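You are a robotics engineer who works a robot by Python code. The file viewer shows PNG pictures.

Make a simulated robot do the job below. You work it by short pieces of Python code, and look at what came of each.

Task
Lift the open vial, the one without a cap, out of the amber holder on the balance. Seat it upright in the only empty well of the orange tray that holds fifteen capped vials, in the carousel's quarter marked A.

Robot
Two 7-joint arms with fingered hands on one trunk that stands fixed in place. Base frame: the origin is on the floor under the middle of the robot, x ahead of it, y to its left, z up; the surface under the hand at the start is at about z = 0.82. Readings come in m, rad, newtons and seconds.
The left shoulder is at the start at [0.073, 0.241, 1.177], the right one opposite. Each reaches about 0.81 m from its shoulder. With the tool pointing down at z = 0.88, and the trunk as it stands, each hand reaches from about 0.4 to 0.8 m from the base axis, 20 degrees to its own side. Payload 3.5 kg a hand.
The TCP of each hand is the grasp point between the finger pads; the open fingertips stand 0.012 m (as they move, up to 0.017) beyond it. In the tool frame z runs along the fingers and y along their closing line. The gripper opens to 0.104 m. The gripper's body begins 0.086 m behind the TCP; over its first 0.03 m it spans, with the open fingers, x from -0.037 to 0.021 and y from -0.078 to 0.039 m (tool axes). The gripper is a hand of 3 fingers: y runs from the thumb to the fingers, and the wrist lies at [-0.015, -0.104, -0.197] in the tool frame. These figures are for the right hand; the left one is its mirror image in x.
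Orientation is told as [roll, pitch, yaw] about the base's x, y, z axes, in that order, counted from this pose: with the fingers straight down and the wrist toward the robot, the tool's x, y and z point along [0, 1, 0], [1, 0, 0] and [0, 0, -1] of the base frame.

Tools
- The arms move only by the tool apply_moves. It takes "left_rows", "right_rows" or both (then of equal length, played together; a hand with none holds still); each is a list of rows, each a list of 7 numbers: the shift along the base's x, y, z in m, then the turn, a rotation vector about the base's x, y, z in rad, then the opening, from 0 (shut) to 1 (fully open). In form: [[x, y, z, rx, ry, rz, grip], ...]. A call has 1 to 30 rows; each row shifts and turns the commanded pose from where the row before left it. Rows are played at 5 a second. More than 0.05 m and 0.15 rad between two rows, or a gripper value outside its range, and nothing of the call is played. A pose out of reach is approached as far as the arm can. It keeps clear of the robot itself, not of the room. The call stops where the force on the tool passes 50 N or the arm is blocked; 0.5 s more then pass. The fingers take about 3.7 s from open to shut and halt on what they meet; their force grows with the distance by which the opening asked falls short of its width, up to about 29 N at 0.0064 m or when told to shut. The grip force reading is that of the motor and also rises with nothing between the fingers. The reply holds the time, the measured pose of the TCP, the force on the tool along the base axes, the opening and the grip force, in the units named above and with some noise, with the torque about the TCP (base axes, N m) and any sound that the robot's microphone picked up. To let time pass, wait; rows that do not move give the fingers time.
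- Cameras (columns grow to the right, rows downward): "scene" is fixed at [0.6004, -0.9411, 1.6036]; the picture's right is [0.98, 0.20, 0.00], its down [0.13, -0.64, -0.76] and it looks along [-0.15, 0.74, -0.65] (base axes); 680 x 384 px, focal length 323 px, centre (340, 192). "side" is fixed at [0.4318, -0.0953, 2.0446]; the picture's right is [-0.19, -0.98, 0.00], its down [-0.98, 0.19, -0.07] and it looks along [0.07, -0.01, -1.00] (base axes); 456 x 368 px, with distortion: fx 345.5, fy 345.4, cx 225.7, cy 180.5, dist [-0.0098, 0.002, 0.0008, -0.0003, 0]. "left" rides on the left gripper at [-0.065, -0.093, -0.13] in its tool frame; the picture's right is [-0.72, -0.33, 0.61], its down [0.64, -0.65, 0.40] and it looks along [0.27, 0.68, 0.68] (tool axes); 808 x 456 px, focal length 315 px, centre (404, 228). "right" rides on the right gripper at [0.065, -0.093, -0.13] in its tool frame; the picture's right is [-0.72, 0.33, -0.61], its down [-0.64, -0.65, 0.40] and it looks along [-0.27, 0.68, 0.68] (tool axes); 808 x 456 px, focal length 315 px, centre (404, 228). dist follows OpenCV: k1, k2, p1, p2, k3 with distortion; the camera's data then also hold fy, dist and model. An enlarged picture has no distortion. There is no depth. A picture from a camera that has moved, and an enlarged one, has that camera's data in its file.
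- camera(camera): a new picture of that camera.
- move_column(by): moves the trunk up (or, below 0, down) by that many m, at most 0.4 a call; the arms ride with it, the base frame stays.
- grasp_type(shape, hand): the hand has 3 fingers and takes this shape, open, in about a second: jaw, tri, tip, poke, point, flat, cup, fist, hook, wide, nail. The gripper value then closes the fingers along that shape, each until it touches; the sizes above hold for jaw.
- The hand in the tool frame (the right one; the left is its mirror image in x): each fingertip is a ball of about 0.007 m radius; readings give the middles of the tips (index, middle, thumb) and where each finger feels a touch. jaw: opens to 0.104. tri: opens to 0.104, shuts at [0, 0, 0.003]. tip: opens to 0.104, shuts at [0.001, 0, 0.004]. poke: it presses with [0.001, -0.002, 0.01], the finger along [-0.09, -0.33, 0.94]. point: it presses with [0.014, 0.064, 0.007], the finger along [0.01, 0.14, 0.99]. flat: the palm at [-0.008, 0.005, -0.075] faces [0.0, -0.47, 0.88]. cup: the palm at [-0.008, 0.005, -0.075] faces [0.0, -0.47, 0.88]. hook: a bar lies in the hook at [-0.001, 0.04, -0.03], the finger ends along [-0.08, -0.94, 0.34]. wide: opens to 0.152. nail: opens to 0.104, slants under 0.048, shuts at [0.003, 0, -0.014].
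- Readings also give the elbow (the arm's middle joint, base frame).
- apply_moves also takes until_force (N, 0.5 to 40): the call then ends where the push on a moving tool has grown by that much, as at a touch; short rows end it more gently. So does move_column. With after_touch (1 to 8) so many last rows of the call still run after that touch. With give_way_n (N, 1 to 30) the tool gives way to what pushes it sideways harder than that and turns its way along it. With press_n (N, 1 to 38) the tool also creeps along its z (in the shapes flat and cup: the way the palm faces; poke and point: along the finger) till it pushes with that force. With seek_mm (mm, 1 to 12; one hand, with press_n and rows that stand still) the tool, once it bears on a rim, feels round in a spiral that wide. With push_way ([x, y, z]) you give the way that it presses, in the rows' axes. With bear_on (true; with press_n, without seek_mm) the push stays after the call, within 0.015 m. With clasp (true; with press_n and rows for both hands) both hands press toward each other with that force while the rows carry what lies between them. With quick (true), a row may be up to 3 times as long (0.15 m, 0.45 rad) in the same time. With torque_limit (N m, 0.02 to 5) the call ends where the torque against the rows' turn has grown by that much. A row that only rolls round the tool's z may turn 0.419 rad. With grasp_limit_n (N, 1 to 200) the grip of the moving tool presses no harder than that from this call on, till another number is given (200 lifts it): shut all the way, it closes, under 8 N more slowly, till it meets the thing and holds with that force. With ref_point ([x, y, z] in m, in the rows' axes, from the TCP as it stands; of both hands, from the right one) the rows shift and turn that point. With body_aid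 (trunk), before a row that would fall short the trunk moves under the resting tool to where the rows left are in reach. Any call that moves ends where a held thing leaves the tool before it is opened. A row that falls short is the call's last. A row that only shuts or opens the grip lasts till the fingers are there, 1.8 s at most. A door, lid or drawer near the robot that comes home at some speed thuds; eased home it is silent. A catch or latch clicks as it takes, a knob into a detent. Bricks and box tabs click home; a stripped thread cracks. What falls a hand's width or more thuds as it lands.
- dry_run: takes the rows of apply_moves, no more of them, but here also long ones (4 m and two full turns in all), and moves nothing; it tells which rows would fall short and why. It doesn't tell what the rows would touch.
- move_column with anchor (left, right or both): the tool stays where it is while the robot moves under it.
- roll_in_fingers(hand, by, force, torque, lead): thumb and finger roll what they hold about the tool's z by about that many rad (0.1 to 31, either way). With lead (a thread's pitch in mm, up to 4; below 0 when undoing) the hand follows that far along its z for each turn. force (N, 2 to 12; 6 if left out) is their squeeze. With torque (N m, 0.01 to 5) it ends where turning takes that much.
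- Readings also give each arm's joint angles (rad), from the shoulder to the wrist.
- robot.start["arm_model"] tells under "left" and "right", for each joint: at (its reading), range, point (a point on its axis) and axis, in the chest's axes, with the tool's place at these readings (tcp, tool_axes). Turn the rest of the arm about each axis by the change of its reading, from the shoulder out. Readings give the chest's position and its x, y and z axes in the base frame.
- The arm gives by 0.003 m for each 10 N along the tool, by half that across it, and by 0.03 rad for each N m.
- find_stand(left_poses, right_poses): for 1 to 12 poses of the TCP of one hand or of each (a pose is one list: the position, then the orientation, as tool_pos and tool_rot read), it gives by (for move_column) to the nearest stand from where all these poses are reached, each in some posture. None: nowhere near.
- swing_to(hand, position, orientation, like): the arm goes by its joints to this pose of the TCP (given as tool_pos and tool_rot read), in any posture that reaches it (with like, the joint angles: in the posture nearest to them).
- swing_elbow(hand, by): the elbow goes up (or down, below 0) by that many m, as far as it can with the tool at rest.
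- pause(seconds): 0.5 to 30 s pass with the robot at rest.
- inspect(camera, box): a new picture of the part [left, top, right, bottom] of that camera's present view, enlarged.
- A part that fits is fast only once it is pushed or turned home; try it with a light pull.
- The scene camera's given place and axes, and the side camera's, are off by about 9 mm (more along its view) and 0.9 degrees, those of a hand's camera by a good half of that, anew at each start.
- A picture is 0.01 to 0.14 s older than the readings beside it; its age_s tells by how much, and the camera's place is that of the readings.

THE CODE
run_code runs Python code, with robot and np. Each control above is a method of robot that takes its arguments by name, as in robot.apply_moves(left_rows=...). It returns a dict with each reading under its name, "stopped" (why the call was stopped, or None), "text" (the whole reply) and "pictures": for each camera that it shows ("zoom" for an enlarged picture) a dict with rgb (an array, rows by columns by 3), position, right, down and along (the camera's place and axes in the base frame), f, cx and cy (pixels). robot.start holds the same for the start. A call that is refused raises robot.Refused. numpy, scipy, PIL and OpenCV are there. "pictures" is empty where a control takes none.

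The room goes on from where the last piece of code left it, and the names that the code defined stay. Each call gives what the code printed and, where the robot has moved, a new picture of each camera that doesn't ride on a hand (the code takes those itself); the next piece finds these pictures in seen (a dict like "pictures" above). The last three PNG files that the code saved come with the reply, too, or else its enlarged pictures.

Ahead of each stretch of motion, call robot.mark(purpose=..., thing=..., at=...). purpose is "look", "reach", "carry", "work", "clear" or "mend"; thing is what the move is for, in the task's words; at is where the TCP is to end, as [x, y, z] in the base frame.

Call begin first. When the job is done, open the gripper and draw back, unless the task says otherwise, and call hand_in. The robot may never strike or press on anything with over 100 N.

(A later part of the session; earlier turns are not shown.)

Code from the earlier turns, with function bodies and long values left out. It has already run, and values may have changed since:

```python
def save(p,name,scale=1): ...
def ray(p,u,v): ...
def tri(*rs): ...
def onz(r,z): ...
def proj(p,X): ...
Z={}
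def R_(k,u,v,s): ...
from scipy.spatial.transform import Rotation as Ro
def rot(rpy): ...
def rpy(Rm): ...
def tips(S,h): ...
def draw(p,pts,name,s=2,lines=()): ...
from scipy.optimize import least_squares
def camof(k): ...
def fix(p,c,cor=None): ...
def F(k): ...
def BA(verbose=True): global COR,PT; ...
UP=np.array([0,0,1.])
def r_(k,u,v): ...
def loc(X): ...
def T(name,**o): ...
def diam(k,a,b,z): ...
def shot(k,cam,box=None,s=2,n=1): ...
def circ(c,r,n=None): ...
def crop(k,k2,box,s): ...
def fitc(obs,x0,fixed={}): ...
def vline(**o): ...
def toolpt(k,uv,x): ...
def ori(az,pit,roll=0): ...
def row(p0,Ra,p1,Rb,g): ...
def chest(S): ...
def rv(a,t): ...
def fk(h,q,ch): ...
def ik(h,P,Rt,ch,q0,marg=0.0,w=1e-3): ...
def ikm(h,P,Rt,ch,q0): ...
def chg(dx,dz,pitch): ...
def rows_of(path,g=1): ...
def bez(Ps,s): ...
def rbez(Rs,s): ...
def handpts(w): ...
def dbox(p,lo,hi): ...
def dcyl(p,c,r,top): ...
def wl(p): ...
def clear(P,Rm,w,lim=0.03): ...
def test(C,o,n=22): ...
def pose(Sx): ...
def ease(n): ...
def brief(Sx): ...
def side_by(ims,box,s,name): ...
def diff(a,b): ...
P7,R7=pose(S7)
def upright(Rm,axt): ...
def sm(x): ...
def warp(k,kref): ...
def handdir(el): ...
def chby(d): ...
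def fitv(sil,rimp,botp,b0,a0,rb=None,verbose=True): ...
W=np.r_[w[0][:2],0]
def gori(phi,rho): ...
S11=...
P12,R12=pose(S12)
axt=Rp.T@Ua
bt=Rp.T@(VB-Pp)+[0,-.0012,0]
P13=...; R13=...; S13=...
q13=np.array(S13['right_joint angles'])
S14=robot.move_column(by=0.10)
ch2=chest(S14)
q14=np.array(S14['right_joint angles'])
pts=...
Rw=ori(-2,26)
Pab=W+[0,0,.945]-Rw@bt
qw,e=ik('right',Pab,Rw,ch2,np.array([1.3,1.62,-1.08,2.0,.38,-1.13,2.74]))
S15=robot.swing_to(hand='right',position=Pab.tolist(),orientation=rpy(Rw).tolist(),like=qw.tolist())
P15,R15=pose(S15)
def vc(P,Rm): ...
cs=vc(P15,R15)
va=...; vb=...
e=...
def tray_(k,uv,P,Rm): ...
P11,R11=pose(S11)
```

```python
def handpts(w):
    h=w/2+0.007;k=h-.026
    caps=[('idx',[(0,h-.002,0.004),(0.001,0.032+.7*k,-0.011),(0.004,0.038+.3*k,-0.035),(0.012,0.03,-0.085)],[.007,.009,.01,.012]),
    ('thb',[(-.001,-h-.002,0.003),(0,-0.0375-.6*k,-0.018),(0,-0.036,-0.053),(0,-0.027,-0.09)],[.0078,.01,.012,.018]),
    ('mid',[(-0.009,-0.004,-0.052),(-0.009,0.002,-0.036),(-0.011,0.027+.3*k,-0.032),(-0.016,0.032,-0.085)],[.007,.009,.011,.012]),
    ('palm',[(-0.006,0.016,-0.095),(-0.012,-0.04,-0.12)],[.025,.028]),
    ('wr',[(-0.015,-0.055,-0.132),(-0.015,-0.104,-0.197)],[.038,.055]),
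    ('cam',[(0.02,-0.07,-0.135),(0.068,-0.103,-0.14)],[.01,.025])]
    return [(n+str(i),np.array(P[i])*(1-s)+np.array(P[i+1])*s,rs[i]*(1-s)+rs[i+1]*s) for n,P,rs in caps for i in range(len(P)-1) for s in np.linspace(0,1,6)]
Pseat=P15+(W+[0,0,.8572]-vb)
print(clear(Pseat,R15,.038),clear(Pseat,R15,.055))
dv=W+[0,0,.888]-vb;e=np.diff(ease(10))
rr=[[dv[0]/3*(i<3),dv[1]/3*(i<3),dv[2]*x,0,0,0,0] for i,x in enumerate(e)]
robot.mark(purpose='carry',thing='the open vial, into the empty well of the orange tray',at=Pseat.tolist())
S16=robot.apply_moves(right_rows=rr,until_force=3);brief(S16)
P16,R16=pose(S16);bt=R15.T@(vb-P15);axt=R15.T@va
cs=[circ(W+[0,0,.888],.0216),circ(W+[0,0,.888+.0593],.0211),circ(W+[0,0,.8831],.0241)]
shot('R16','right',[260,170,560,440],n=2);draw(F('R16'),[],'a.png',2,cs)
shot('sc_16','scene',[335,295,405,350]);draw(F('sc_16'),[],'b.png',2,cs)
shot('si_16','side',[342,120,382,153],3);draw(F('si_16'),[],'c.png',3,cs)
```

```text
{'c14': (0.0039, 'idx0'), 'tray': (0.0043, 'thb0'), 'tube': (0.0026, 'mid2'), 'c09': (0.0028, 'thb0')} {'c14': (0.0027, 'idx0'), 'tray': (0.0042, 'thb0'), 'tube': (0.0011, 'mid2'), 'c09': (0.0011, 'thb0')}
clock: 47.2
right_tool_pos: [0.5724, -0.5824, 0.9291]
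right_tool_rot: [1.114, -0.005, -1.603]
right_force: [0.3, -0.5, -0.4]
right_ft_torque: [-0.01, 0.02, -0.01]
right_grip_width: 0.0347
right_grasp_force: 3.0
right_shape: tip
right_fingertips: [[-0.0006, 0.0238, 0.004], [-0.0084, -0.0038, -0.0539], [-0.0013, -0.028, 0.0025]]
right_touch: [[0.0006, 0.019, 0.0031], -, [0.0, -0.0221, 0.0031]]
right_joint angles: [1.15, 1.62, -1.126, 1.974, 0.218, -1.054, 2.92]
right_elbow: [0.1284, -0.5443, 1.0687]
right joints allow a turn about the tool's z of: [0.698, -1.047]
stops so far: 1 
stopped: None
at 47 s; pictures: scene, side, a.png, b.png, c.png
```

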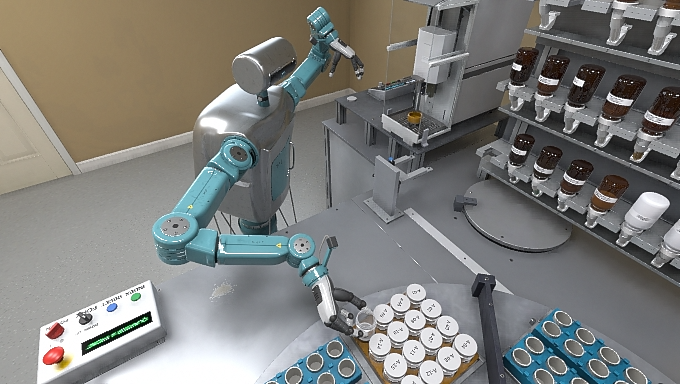

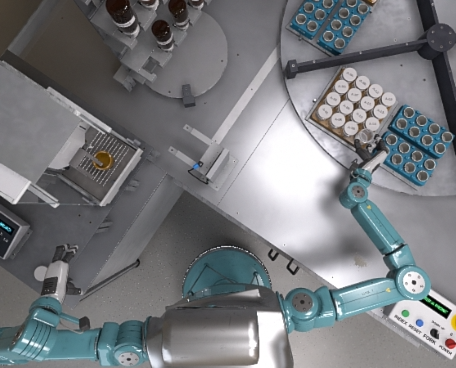

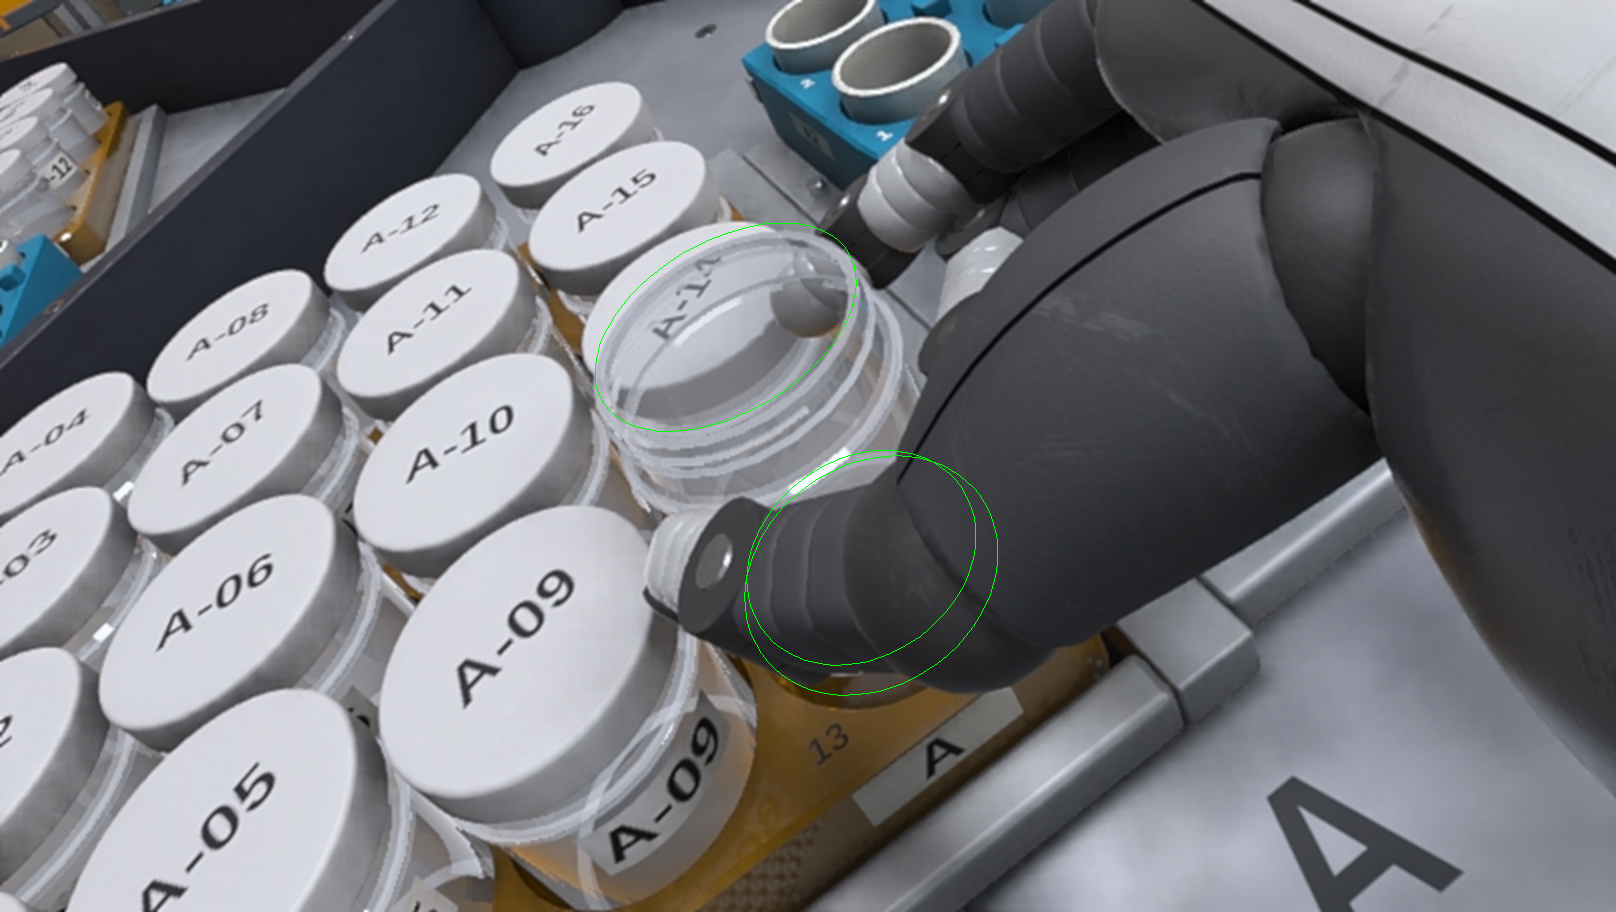

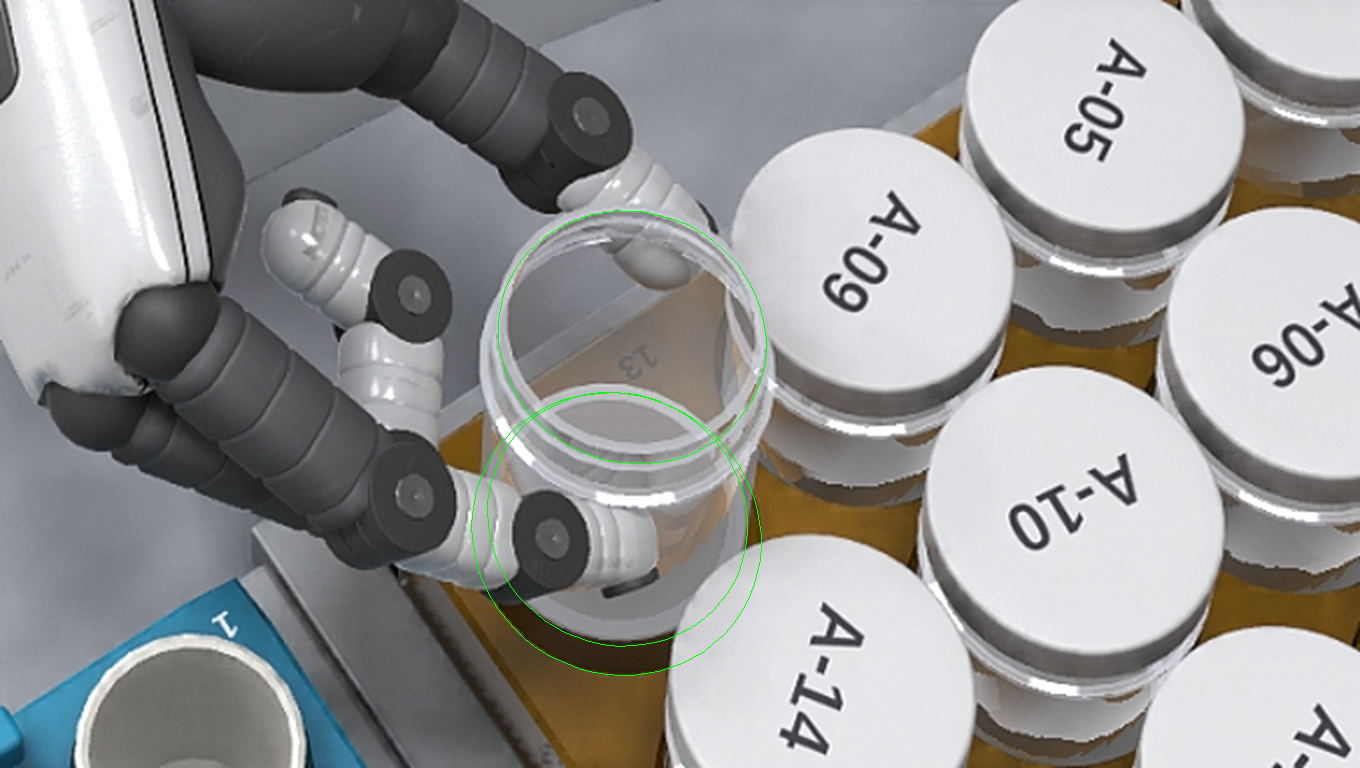

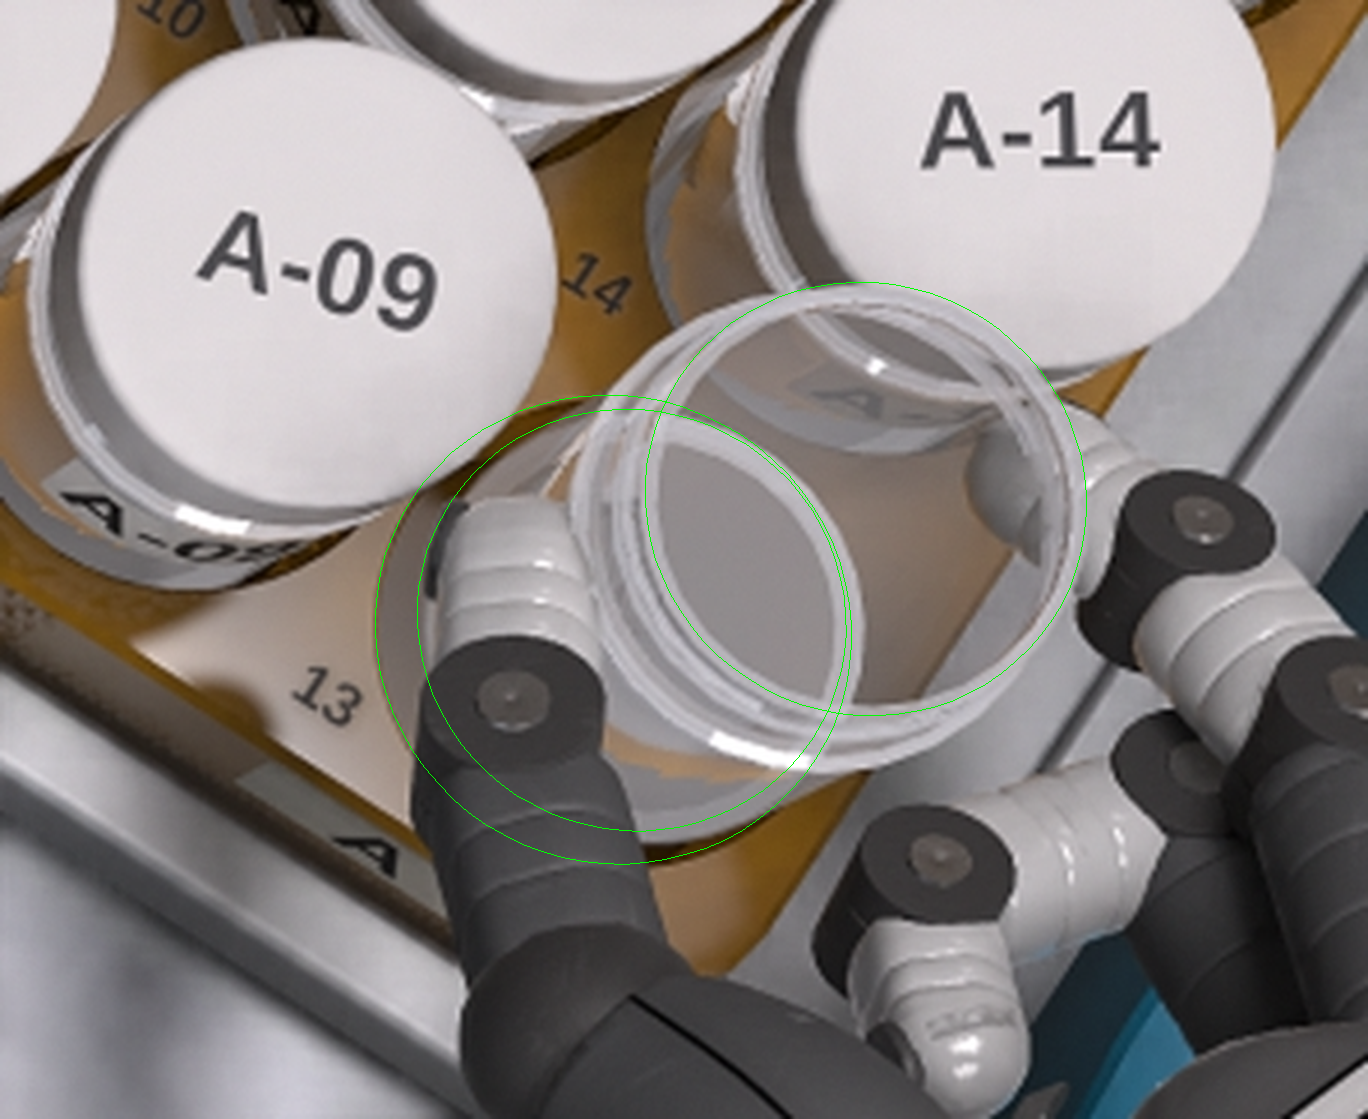

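```python
steps=[.002,.004,.005,.005,.005,.004,.002,.0015,.001,.001,.001,.001]
rr=[[.0003*(i==0),0,-s,0,0,0,0] for i,s in enumerate(steps)];print(sum(steps))
q16=np.array(S16['right_joint angles']);q,e=ik('right',P16-[0,0,.0325],R16,chest(S16),q16,marg=.02);print(q,e,fk('right',q,chest(S16))[2][3])
d=robot.dry_run(right_rows=rr);print(d['text'])
if 'would fall short' not in d['text'] and e<5e-4 and fk('right',q,chest(S16))[2][3][2]>0.98:
    S17=robot.apply_moves(right_rows=rr,until_force=2.5);brief(S17)
    cs=[circ(W+[0,0,.8572+.0593],.0211),circ(W+[0,0,.8831],.0241)]
    shot('R17','right',[260,170,560,440],n=2);save(Z['R17'],'a.png',2)
    shot('sc_17','scene',[335,300,405,355]);draw(F('sc_17'),[],'b.png',2,cs)
    shot('si_17','side',[342,122,382,155],3);draw(F('si_17'),[],'c.png',3,cs)
```

```text
0.0325
[ 2.4561  1.5962 -2.5091  1.9435  0.1211 -1.0436  2.982 ] 0.0006190360903042218 [ 0.134  -0.5426  1.053 ]
every row is in reach
right fingertips at the last pose, as now bent (base frame): [[0.576, -0.607, 0.896], [0.521, -0.577, 0.914], [0.576, -0.555, 0.895]]
at 47 s; pictures: scene, side
```

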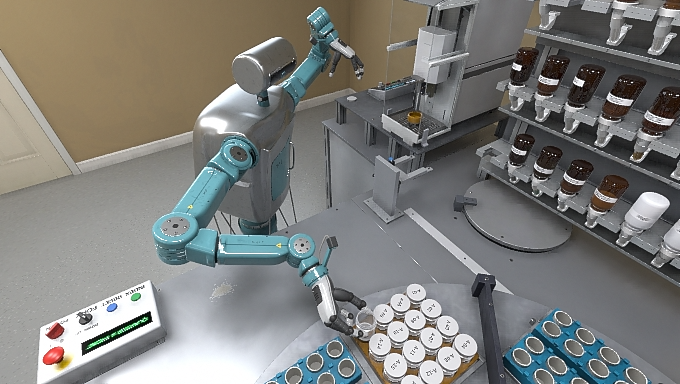

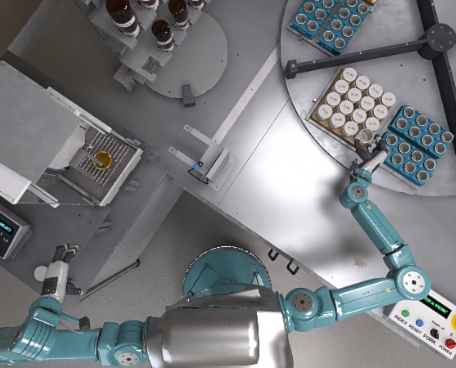

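```python
ch3=chest(S16);Pm,Rm0,_=fk('right',q16,ch3)
def ik1(P,Rt,q1):
    def res(y):
        p,Rm,_=fk('right',np.r_[q1,y],ch3);return np.r_[p-P,.2*Ro.from_matrix(Rm@Rt.T).as_rotvec()]
    return np.r_[q1,least_squares(res,q16[1:]).x]
for r3 in [(0,0,0),(2,0,0),(0,2,0),(0,0,2),(-1.5,1.5,0)]:
    for q1 in (1.15,):
        print(r3,ik1(Pm-[0,0,.032],Ro.from_rotvec(np.radians(r3)).as_matrix()@Rm0,q1))
for q1 in (0.6,.9,1.5,2.2): q=ik1(Pm-[0,0,.032],Rm0,q1);print(q,fk('right',q,ch3)[2][3])
```

```text
(0, 0, 0) [ 1.15    1.5877 -1.2199  1.9436  0.1241 -1.0394  3.0134]
(2, 0, 0) [ 1.15    1.5943 -1.2097  1.9406  0.161  -1.0188  3.0132]
(0, 2, 0) [ 1.15    1.5859 -1.1967  1.9416  0.1756 -1.0471  2.9509]
(0, 0, 2) [ 1.15    1.6054 -1.2288  1.9382  0.1153 -0.984   3.0137]
(-1.5, 1.5, 0) [ 1.15    1.5816 -1.2105  1.9445  0.1348 -1.0597  2.9667]
[ 0.6     1.5964 -0.6809  1.9436  0.1245 -1.0375  3.031 ] [ 0.1375 -0.5426  1.064 ]
[ 0.9     1.5901 -0.9738  1.9436  0.1242 -1.0387  3.0197] [ 0.1366 -0.5426  1.0616]
[ 1.5     1.5867 -1.5654  1.9436  0.1239 -1.0402  3.0063] [ 0.1356 -0.5427  1.0587]
[ 2.2     1.5914 -2.2552  1.9436  0.1235 -1.0419  2.9899] [ 0.1344 -0.5426  1.0552]
at 47 s; pictures: none, as the robot has not moved
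```

```python
wt=np.array([0,0,.18,.22,.22,.18,.1,.1,0,0,0,0])
rr=[[.0002*(i==0)+.0004*wt[i],0,-s,0,np.radians(2)*wt[i],0,0] for i,s in enumerate(steps)]
d=robot.dry_run(right_rows=rr);print(d['text'])
if 'would fall short' not in d['text']:
    S17=robot.apply_moves(right_rows=rr,until_force=2.5);brief(S17)
    cs=[circ(W+[0,0,.8572+.0593],.0211),circ(W+[0,0,.8831],.0241)]
    shot('R17','right',[260,170,560,440],n=2);save(Z['R17'],'a.png',2)
    shot('sc_17','scene',[335,300,405,355]);draw(F('sc_17'),[],'b.png',2,cs)
    shot('si_17','side',[342,122,382,155],3);draw(F('si_17'),[],'c.png',3,cs)
```

```text
every row is in reach
right fingertips at the last pose, as now bent (base frame): [[0.576, -0.607, 0.895], [0.522, -0.577, 0.916], [0.576, -0.555, 0.895]]
clock: 50.3
right_tool_pos: [0.5728, -0.5824, 0.8998]
right_tool_rot: [1.08, -0.006, -1.602]
right_force: [-0.5, -0.4, 0.9]
right_ft_torque: [-0.01, 0.02, 0.0]
right_grip_width: 0.0348
right_grasp_force: 3.9
right_shape: tip
right_fingertips: [[-0.0006, 0.0238, 0.004], [-0.0084, -0.0038, -0.0539], [0.0, -0.0287, 0.0038]]
right_touch: [[0.0001, 0.0198, 0.0047], -, [-0.0007, -0.0222, 0.0024]]
right_joint angles: [1.11, 1.587, -1.152, 1.943, 0.18, -1.049, 2.948]
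right_elbow: [0.1355, -0.5414, 1.0623]
right joints allow a turn about the tool's z of: [0.524, -0.873]
stops so far: 1
stopped in row 12 (right hand): the force on the tool changed by as much as was asked; the commanded pose now lies on the row's line, as far along as the tool got 
stopped: stopped in row 12 (right hand): the force on the tool changed by as much as was asked; the commanded pose now lies on the row's line, as far along as the tool got
at 50 s; pictures: scene, side, a.png, b.png, c.png
```

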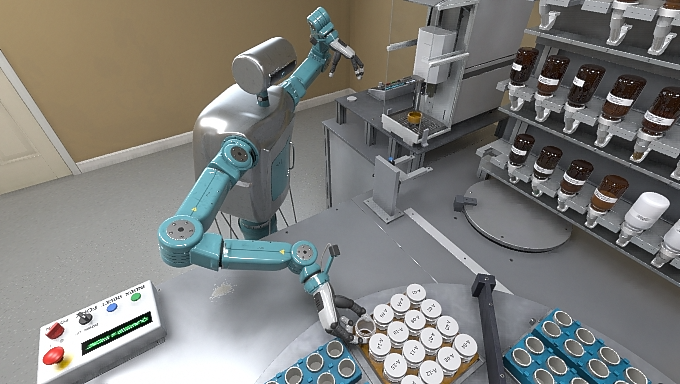

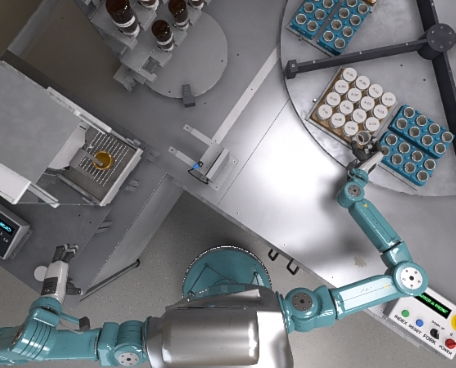

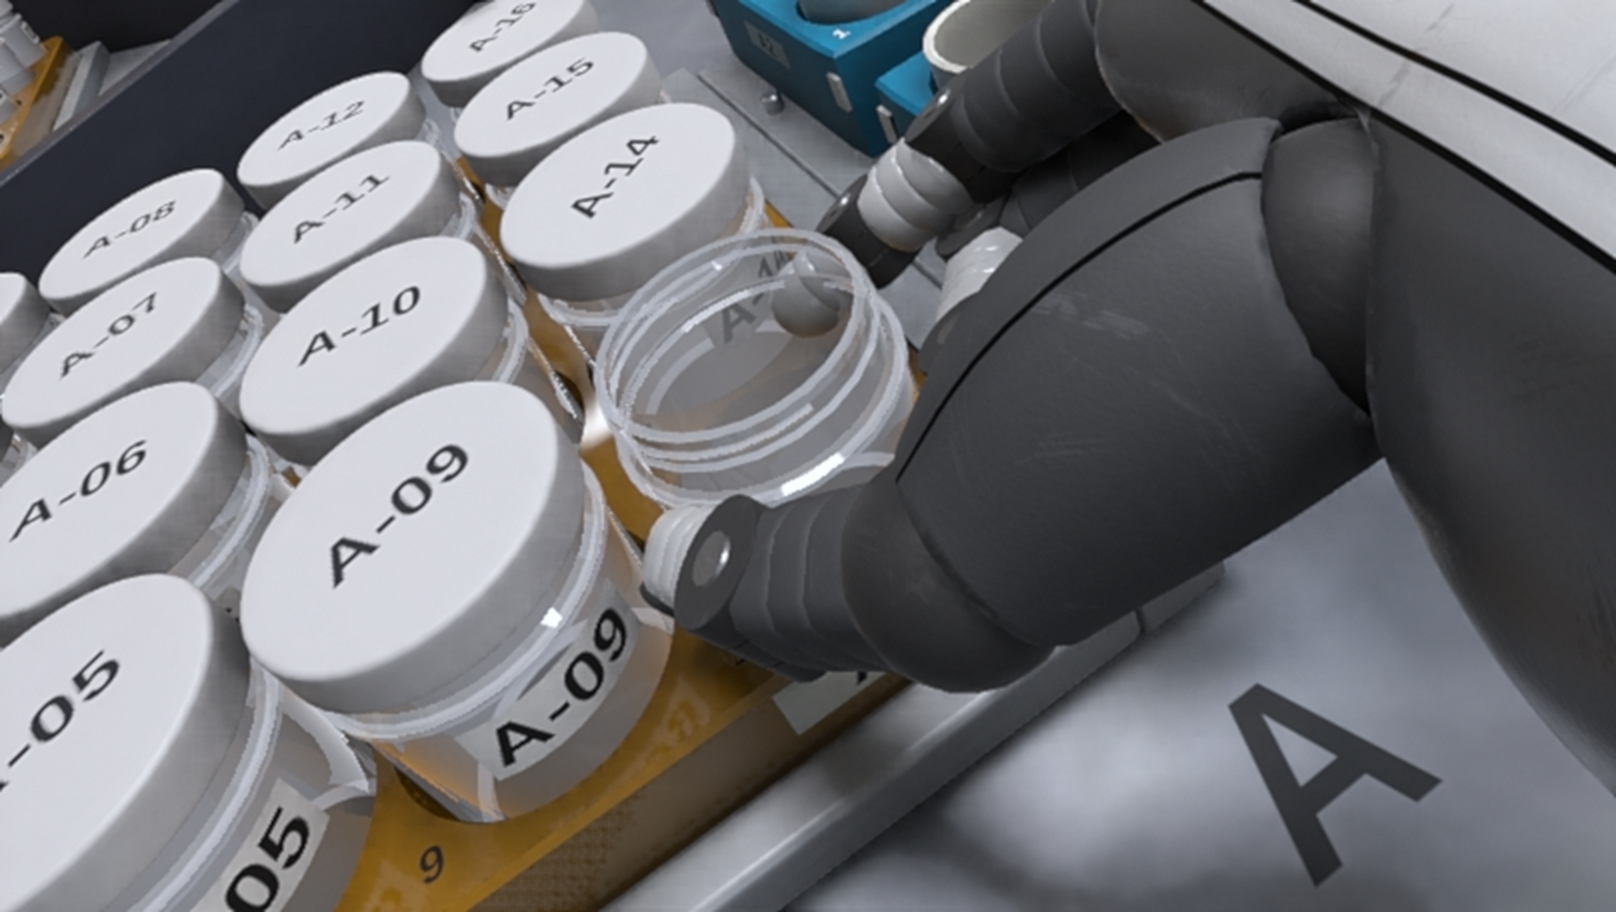

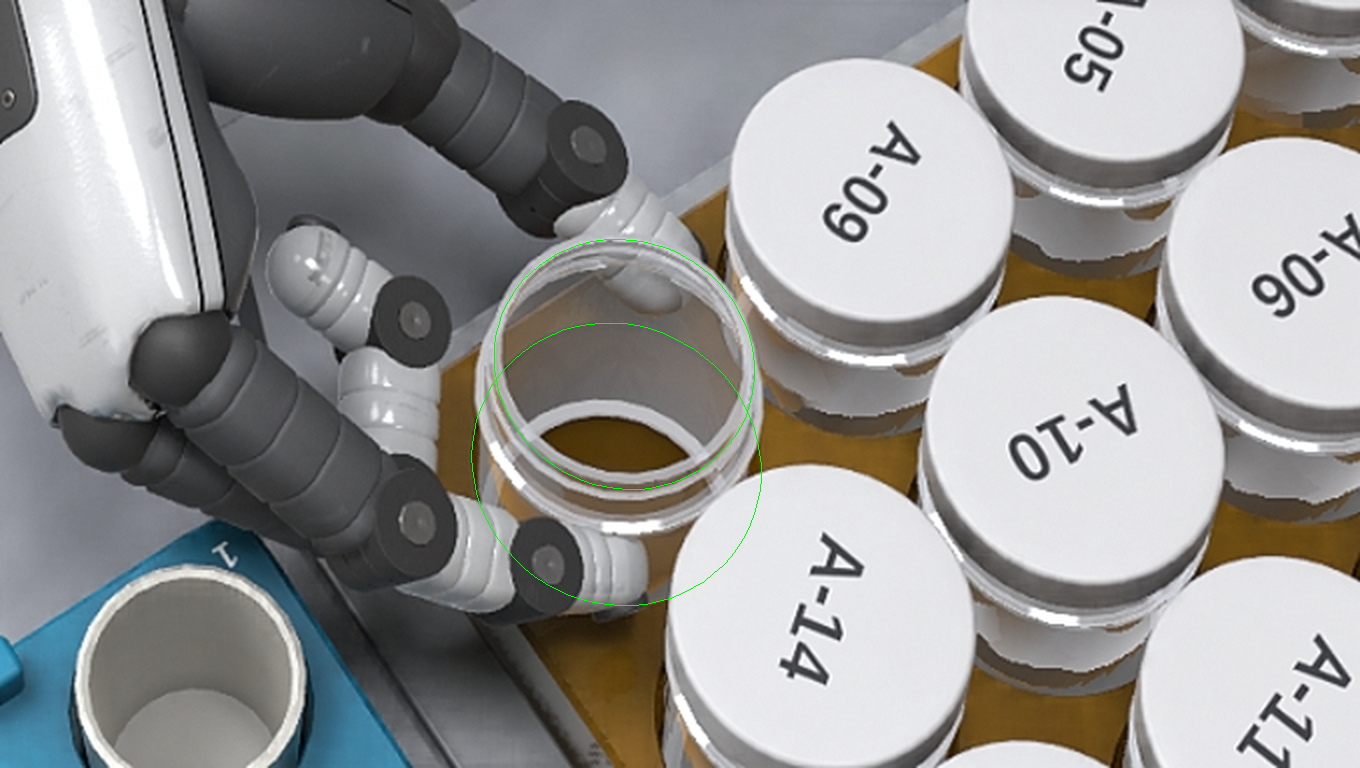

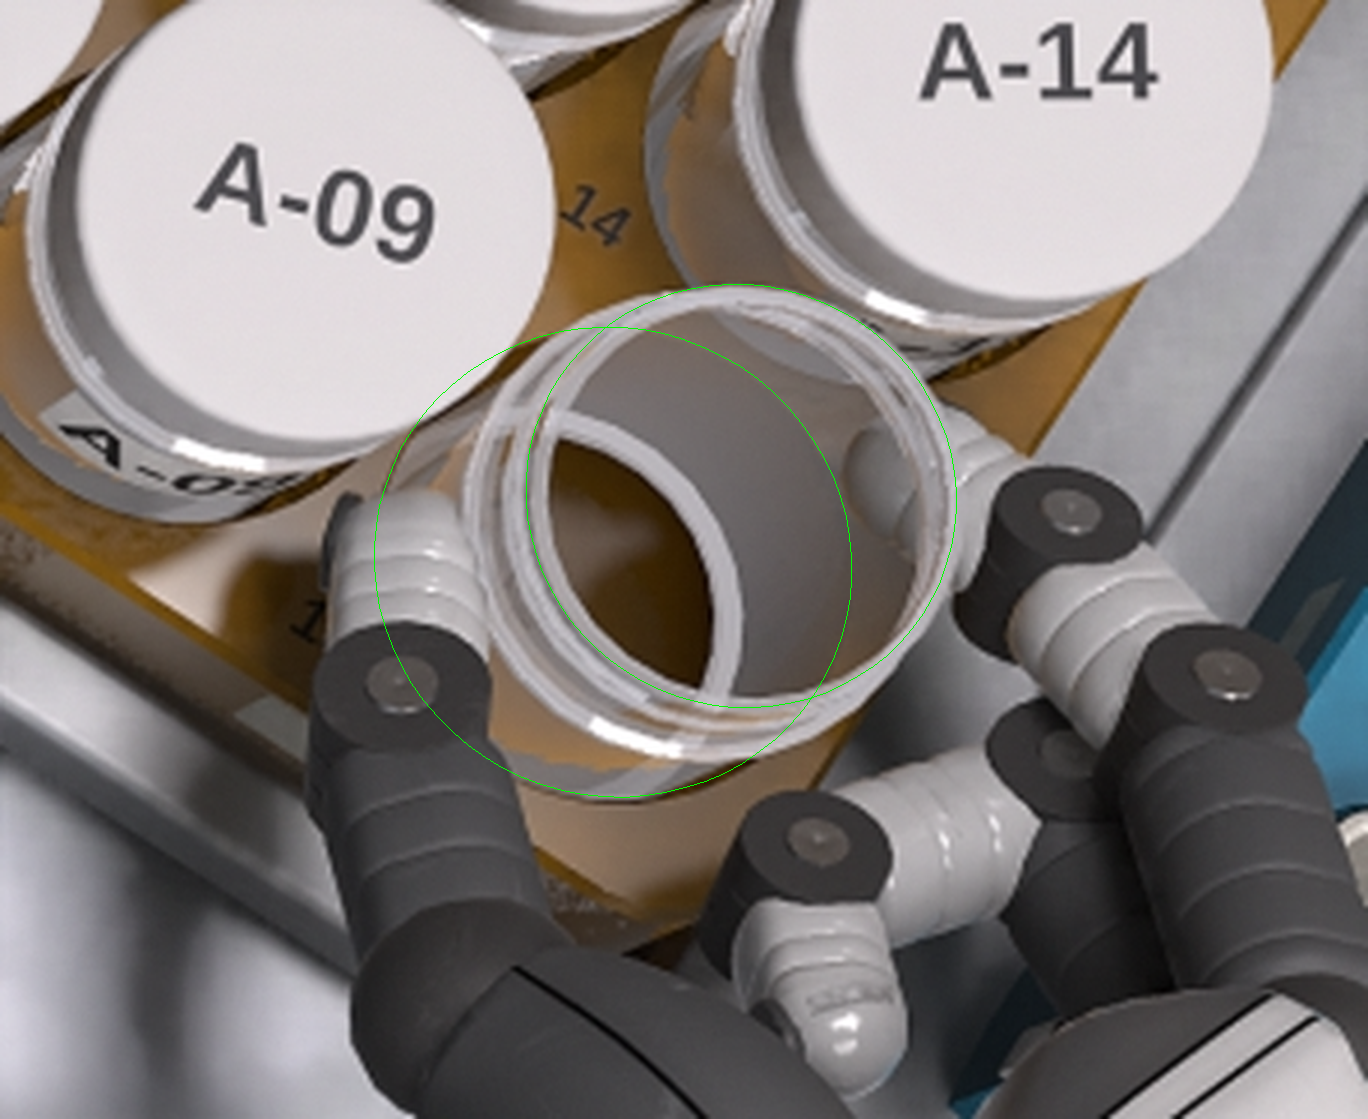

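```python
P17,R17=pose(S17)
Pend=P17+[-.07,.02,.13]
ctrl=[P17,P17+[-.012,0,.04],P17+[-.015,0,.08],Pend]
ss=ease(12);path=[(bez(ctrl,s),R17) for s in ss]
rr=rows_of(path,.53)
for x,(p,_) in zip(rr,path):
    if p[2]-P17[2]>.055: x[6]=1
rr=[[0,0,0,0,0,0,.53]]+rr
for p,Rm in path[:6]: print(clear(p,Rm,.055,.01))
d=robot.dry_run(right_rows=rr);print(d['text'])
if 'would fall short' not in d['text']:
    robot.mark(purpose='clear',thing='the open vial, seated in the orange tray',at=Pend.tolist())
    S18=robot.apply_moves(right_rows=rr[:1]);brief(S18)
    if S18['right_grip_width']>0.05 and not S18['stopped']:
        S19=robot.apply_moves(right_rows=rr[1:]);brief(S19)
    shot('sc_19','scene',[335,300,405,355]);draw(F('sc_19'),[],'a.png',2,cs[:1])
    shot('si_19','side',[342,122,382,155],3);draw(F('si_19'),[],'b.png',3,cs[:1])
    shot('sc_20','scene',[375,70,475,150]);save(Z['sc_20'],'c.png',2)
```

```text
{'c14': (0.0022, 'idx0'), 'tray': (0.005, 'thb0'), 'c09': (0.0006, 'thb0'), 'tube': (0.0026, 'mid2')}
{'c14': (0.0029, 'idx0'), 'tray': (0.0073, 'thb0'), 'c09': (0.0013, 'thb0'), 'tube': (0.0037, 'mid2')}
{'c14': (0.0047, 'idx0'), 'c09': (0.0031, 'thb0'), 'tube': (0.0072, 'mid2')}
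{'c14': (0.0074, 'idx0'), 'c09': (0.0058, 'thb0')}
{}
{}
every row is in reach
right fingertips at the last pose, as now bent (base frame): [[0.506, -0.587, 1.027], [0.452, -0.557, 1.047], [0.507, -0.535, 1.028]]
clock: 51.5
right_tool_pos: [0.573, -0.5824, 0.8995]
right_tool_rot: [1.08, -0.006, -1.602]
right_force: [-0.1, -0.6, 0.1]
right_mean force: [-0.29, 0.03, 0.48]
right_ft_torque: [0.01, 0.01, 0.03]
right_grip_width: 0.056
right_grasp_force: 0.0
right_shape: tip
right_fingertips: [[0.0003, 0.0355, 0.0054], [-0.0089, -0.0034, -0.0475], [-0.0003, -0.0365, 0.0022]]
right_joint angles: [1.11, 1.587, -1.152, 1.943, 0.18, -1.049, 2.948]
right_elbow: [0.1358, -0.5408, 1.0601]
right joints allow a turn about the tool's z of: [0.524, -0.873]
stops so far: 1 
stopped: None
clock: 54.3
right_tool_pos: [0.5023, -0.5626, 1.0305]
right_tool_rot: [1.08, -0.006, -1.602]
right_force: [0.4, 0.4, 0.7]
right_ft_torque: [0.0, -0.03, -0.01]
right_grip_width: 0.0904
right_grasp_force: 0.1
right_shape: tip
right_fingertips: [[0.0005, 0.0583, 0.0028], [-0.0088, -0.0041, -0.047], [0.0001, -0.0594, -0.0002]]
right_joint angles: [1.246, 1.906, -0.949, 2.251, 0.569, -1.143, 2.724]
right_elbow: [0.0588, -0.533, 1.1251]
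right joints allow a turn about the tool's z of: [0.873, -1.396]
stops so far: 1 
stopped: None
at 55 s; pictures: scene, side, a.png, b.png, c.png
```

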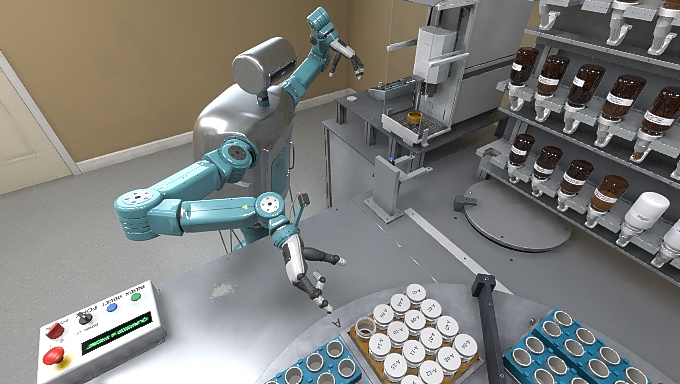

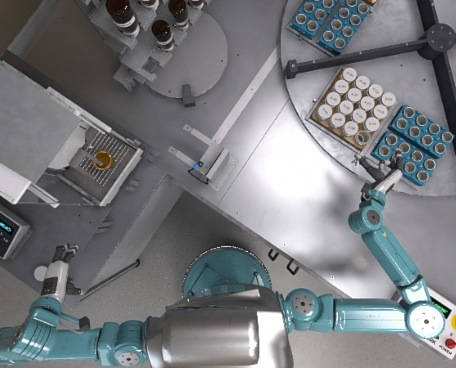

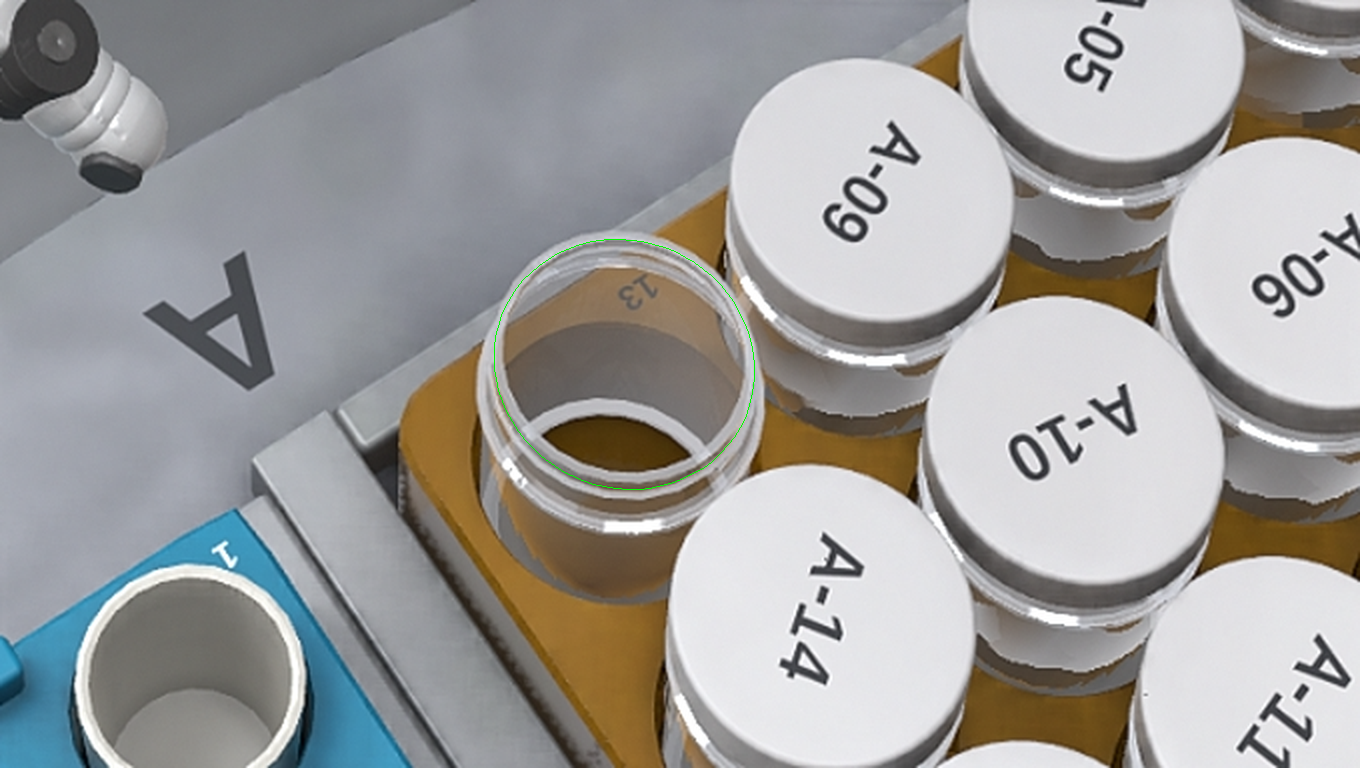

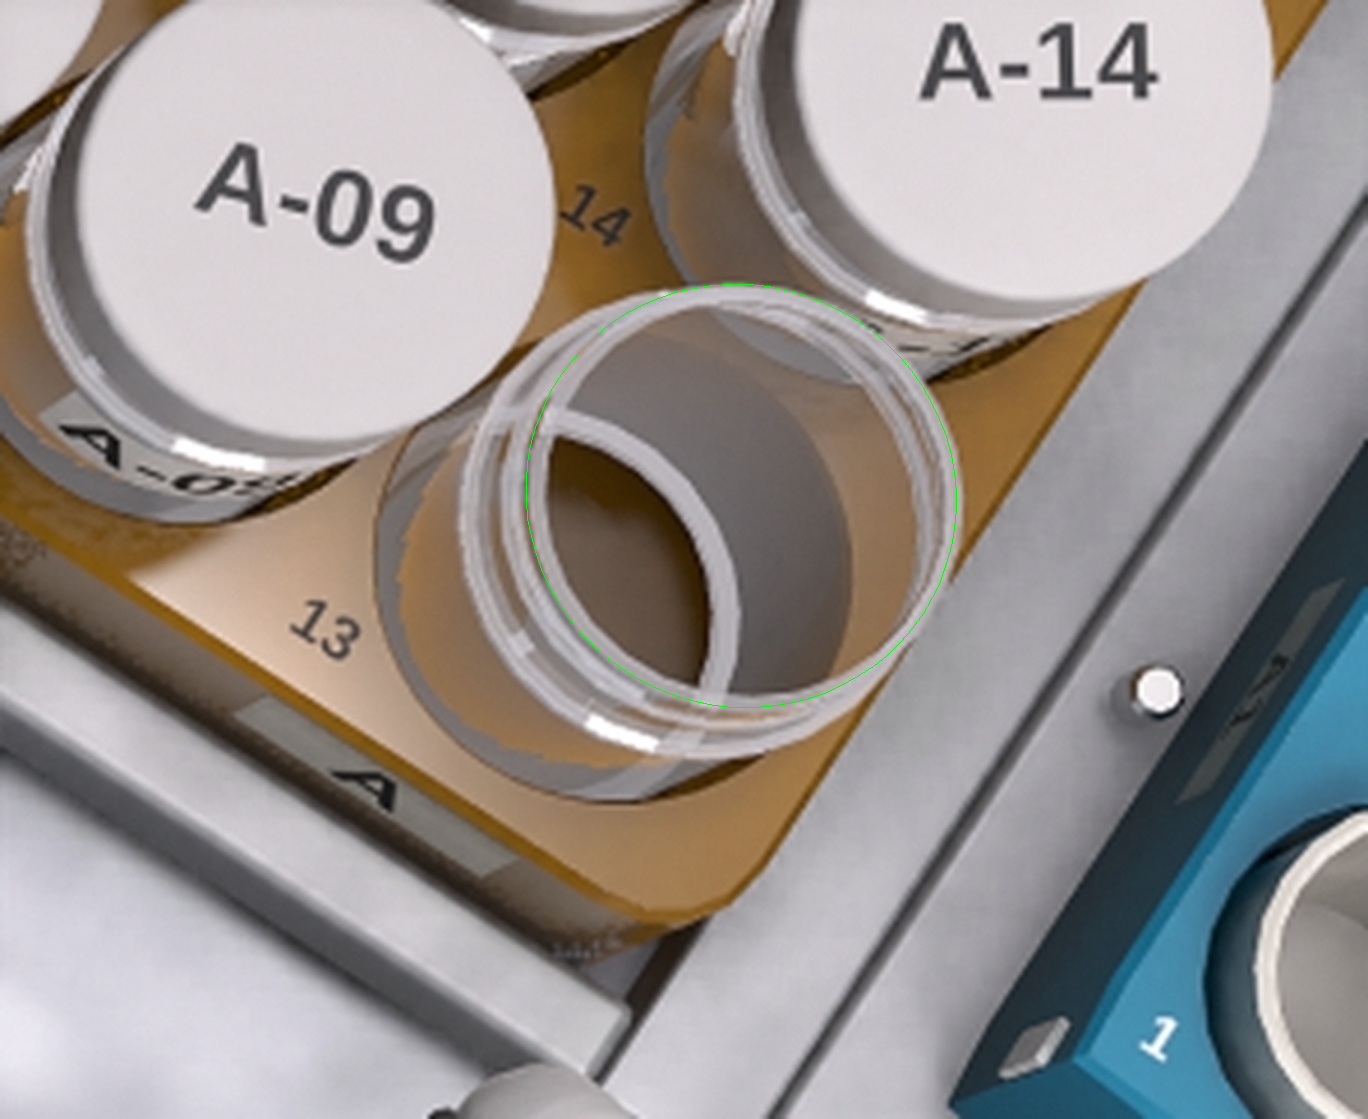

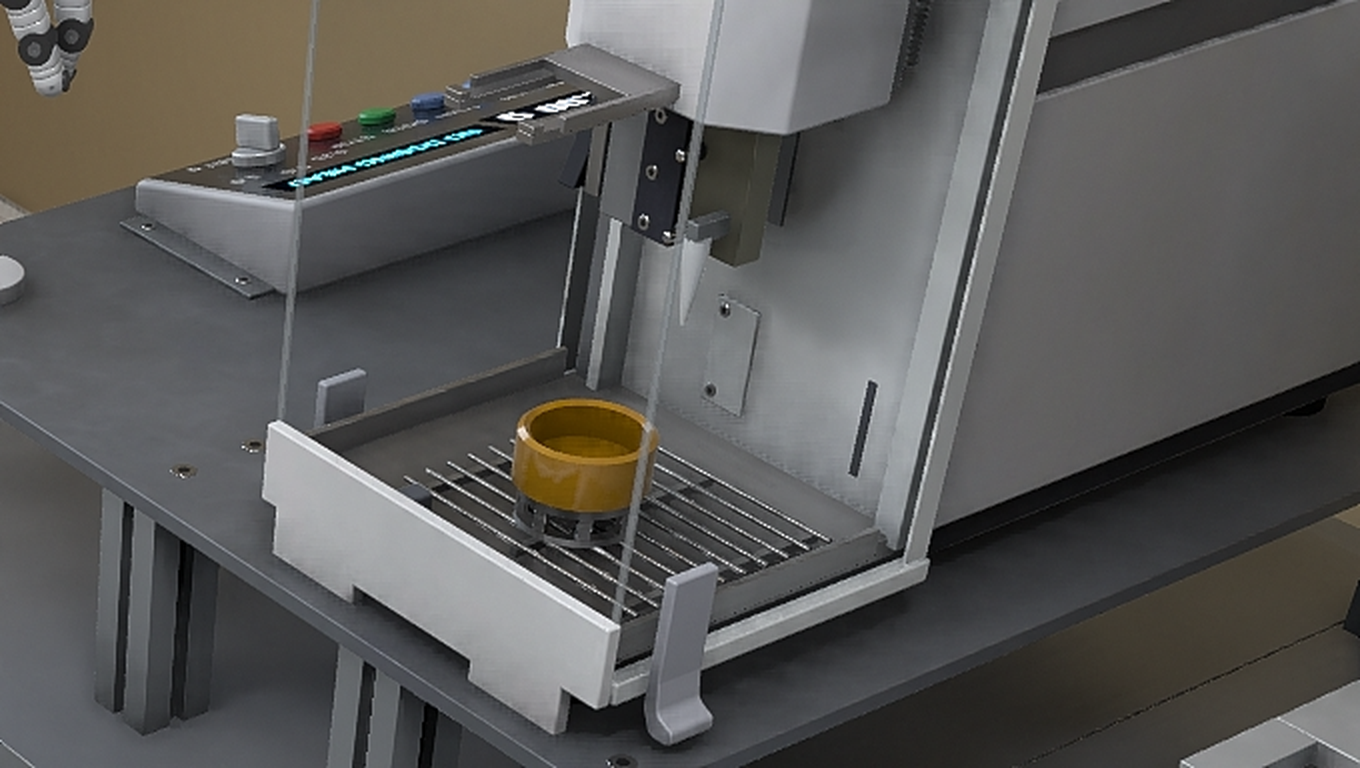

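Request:
hand_in()

```text
Handed in.
```

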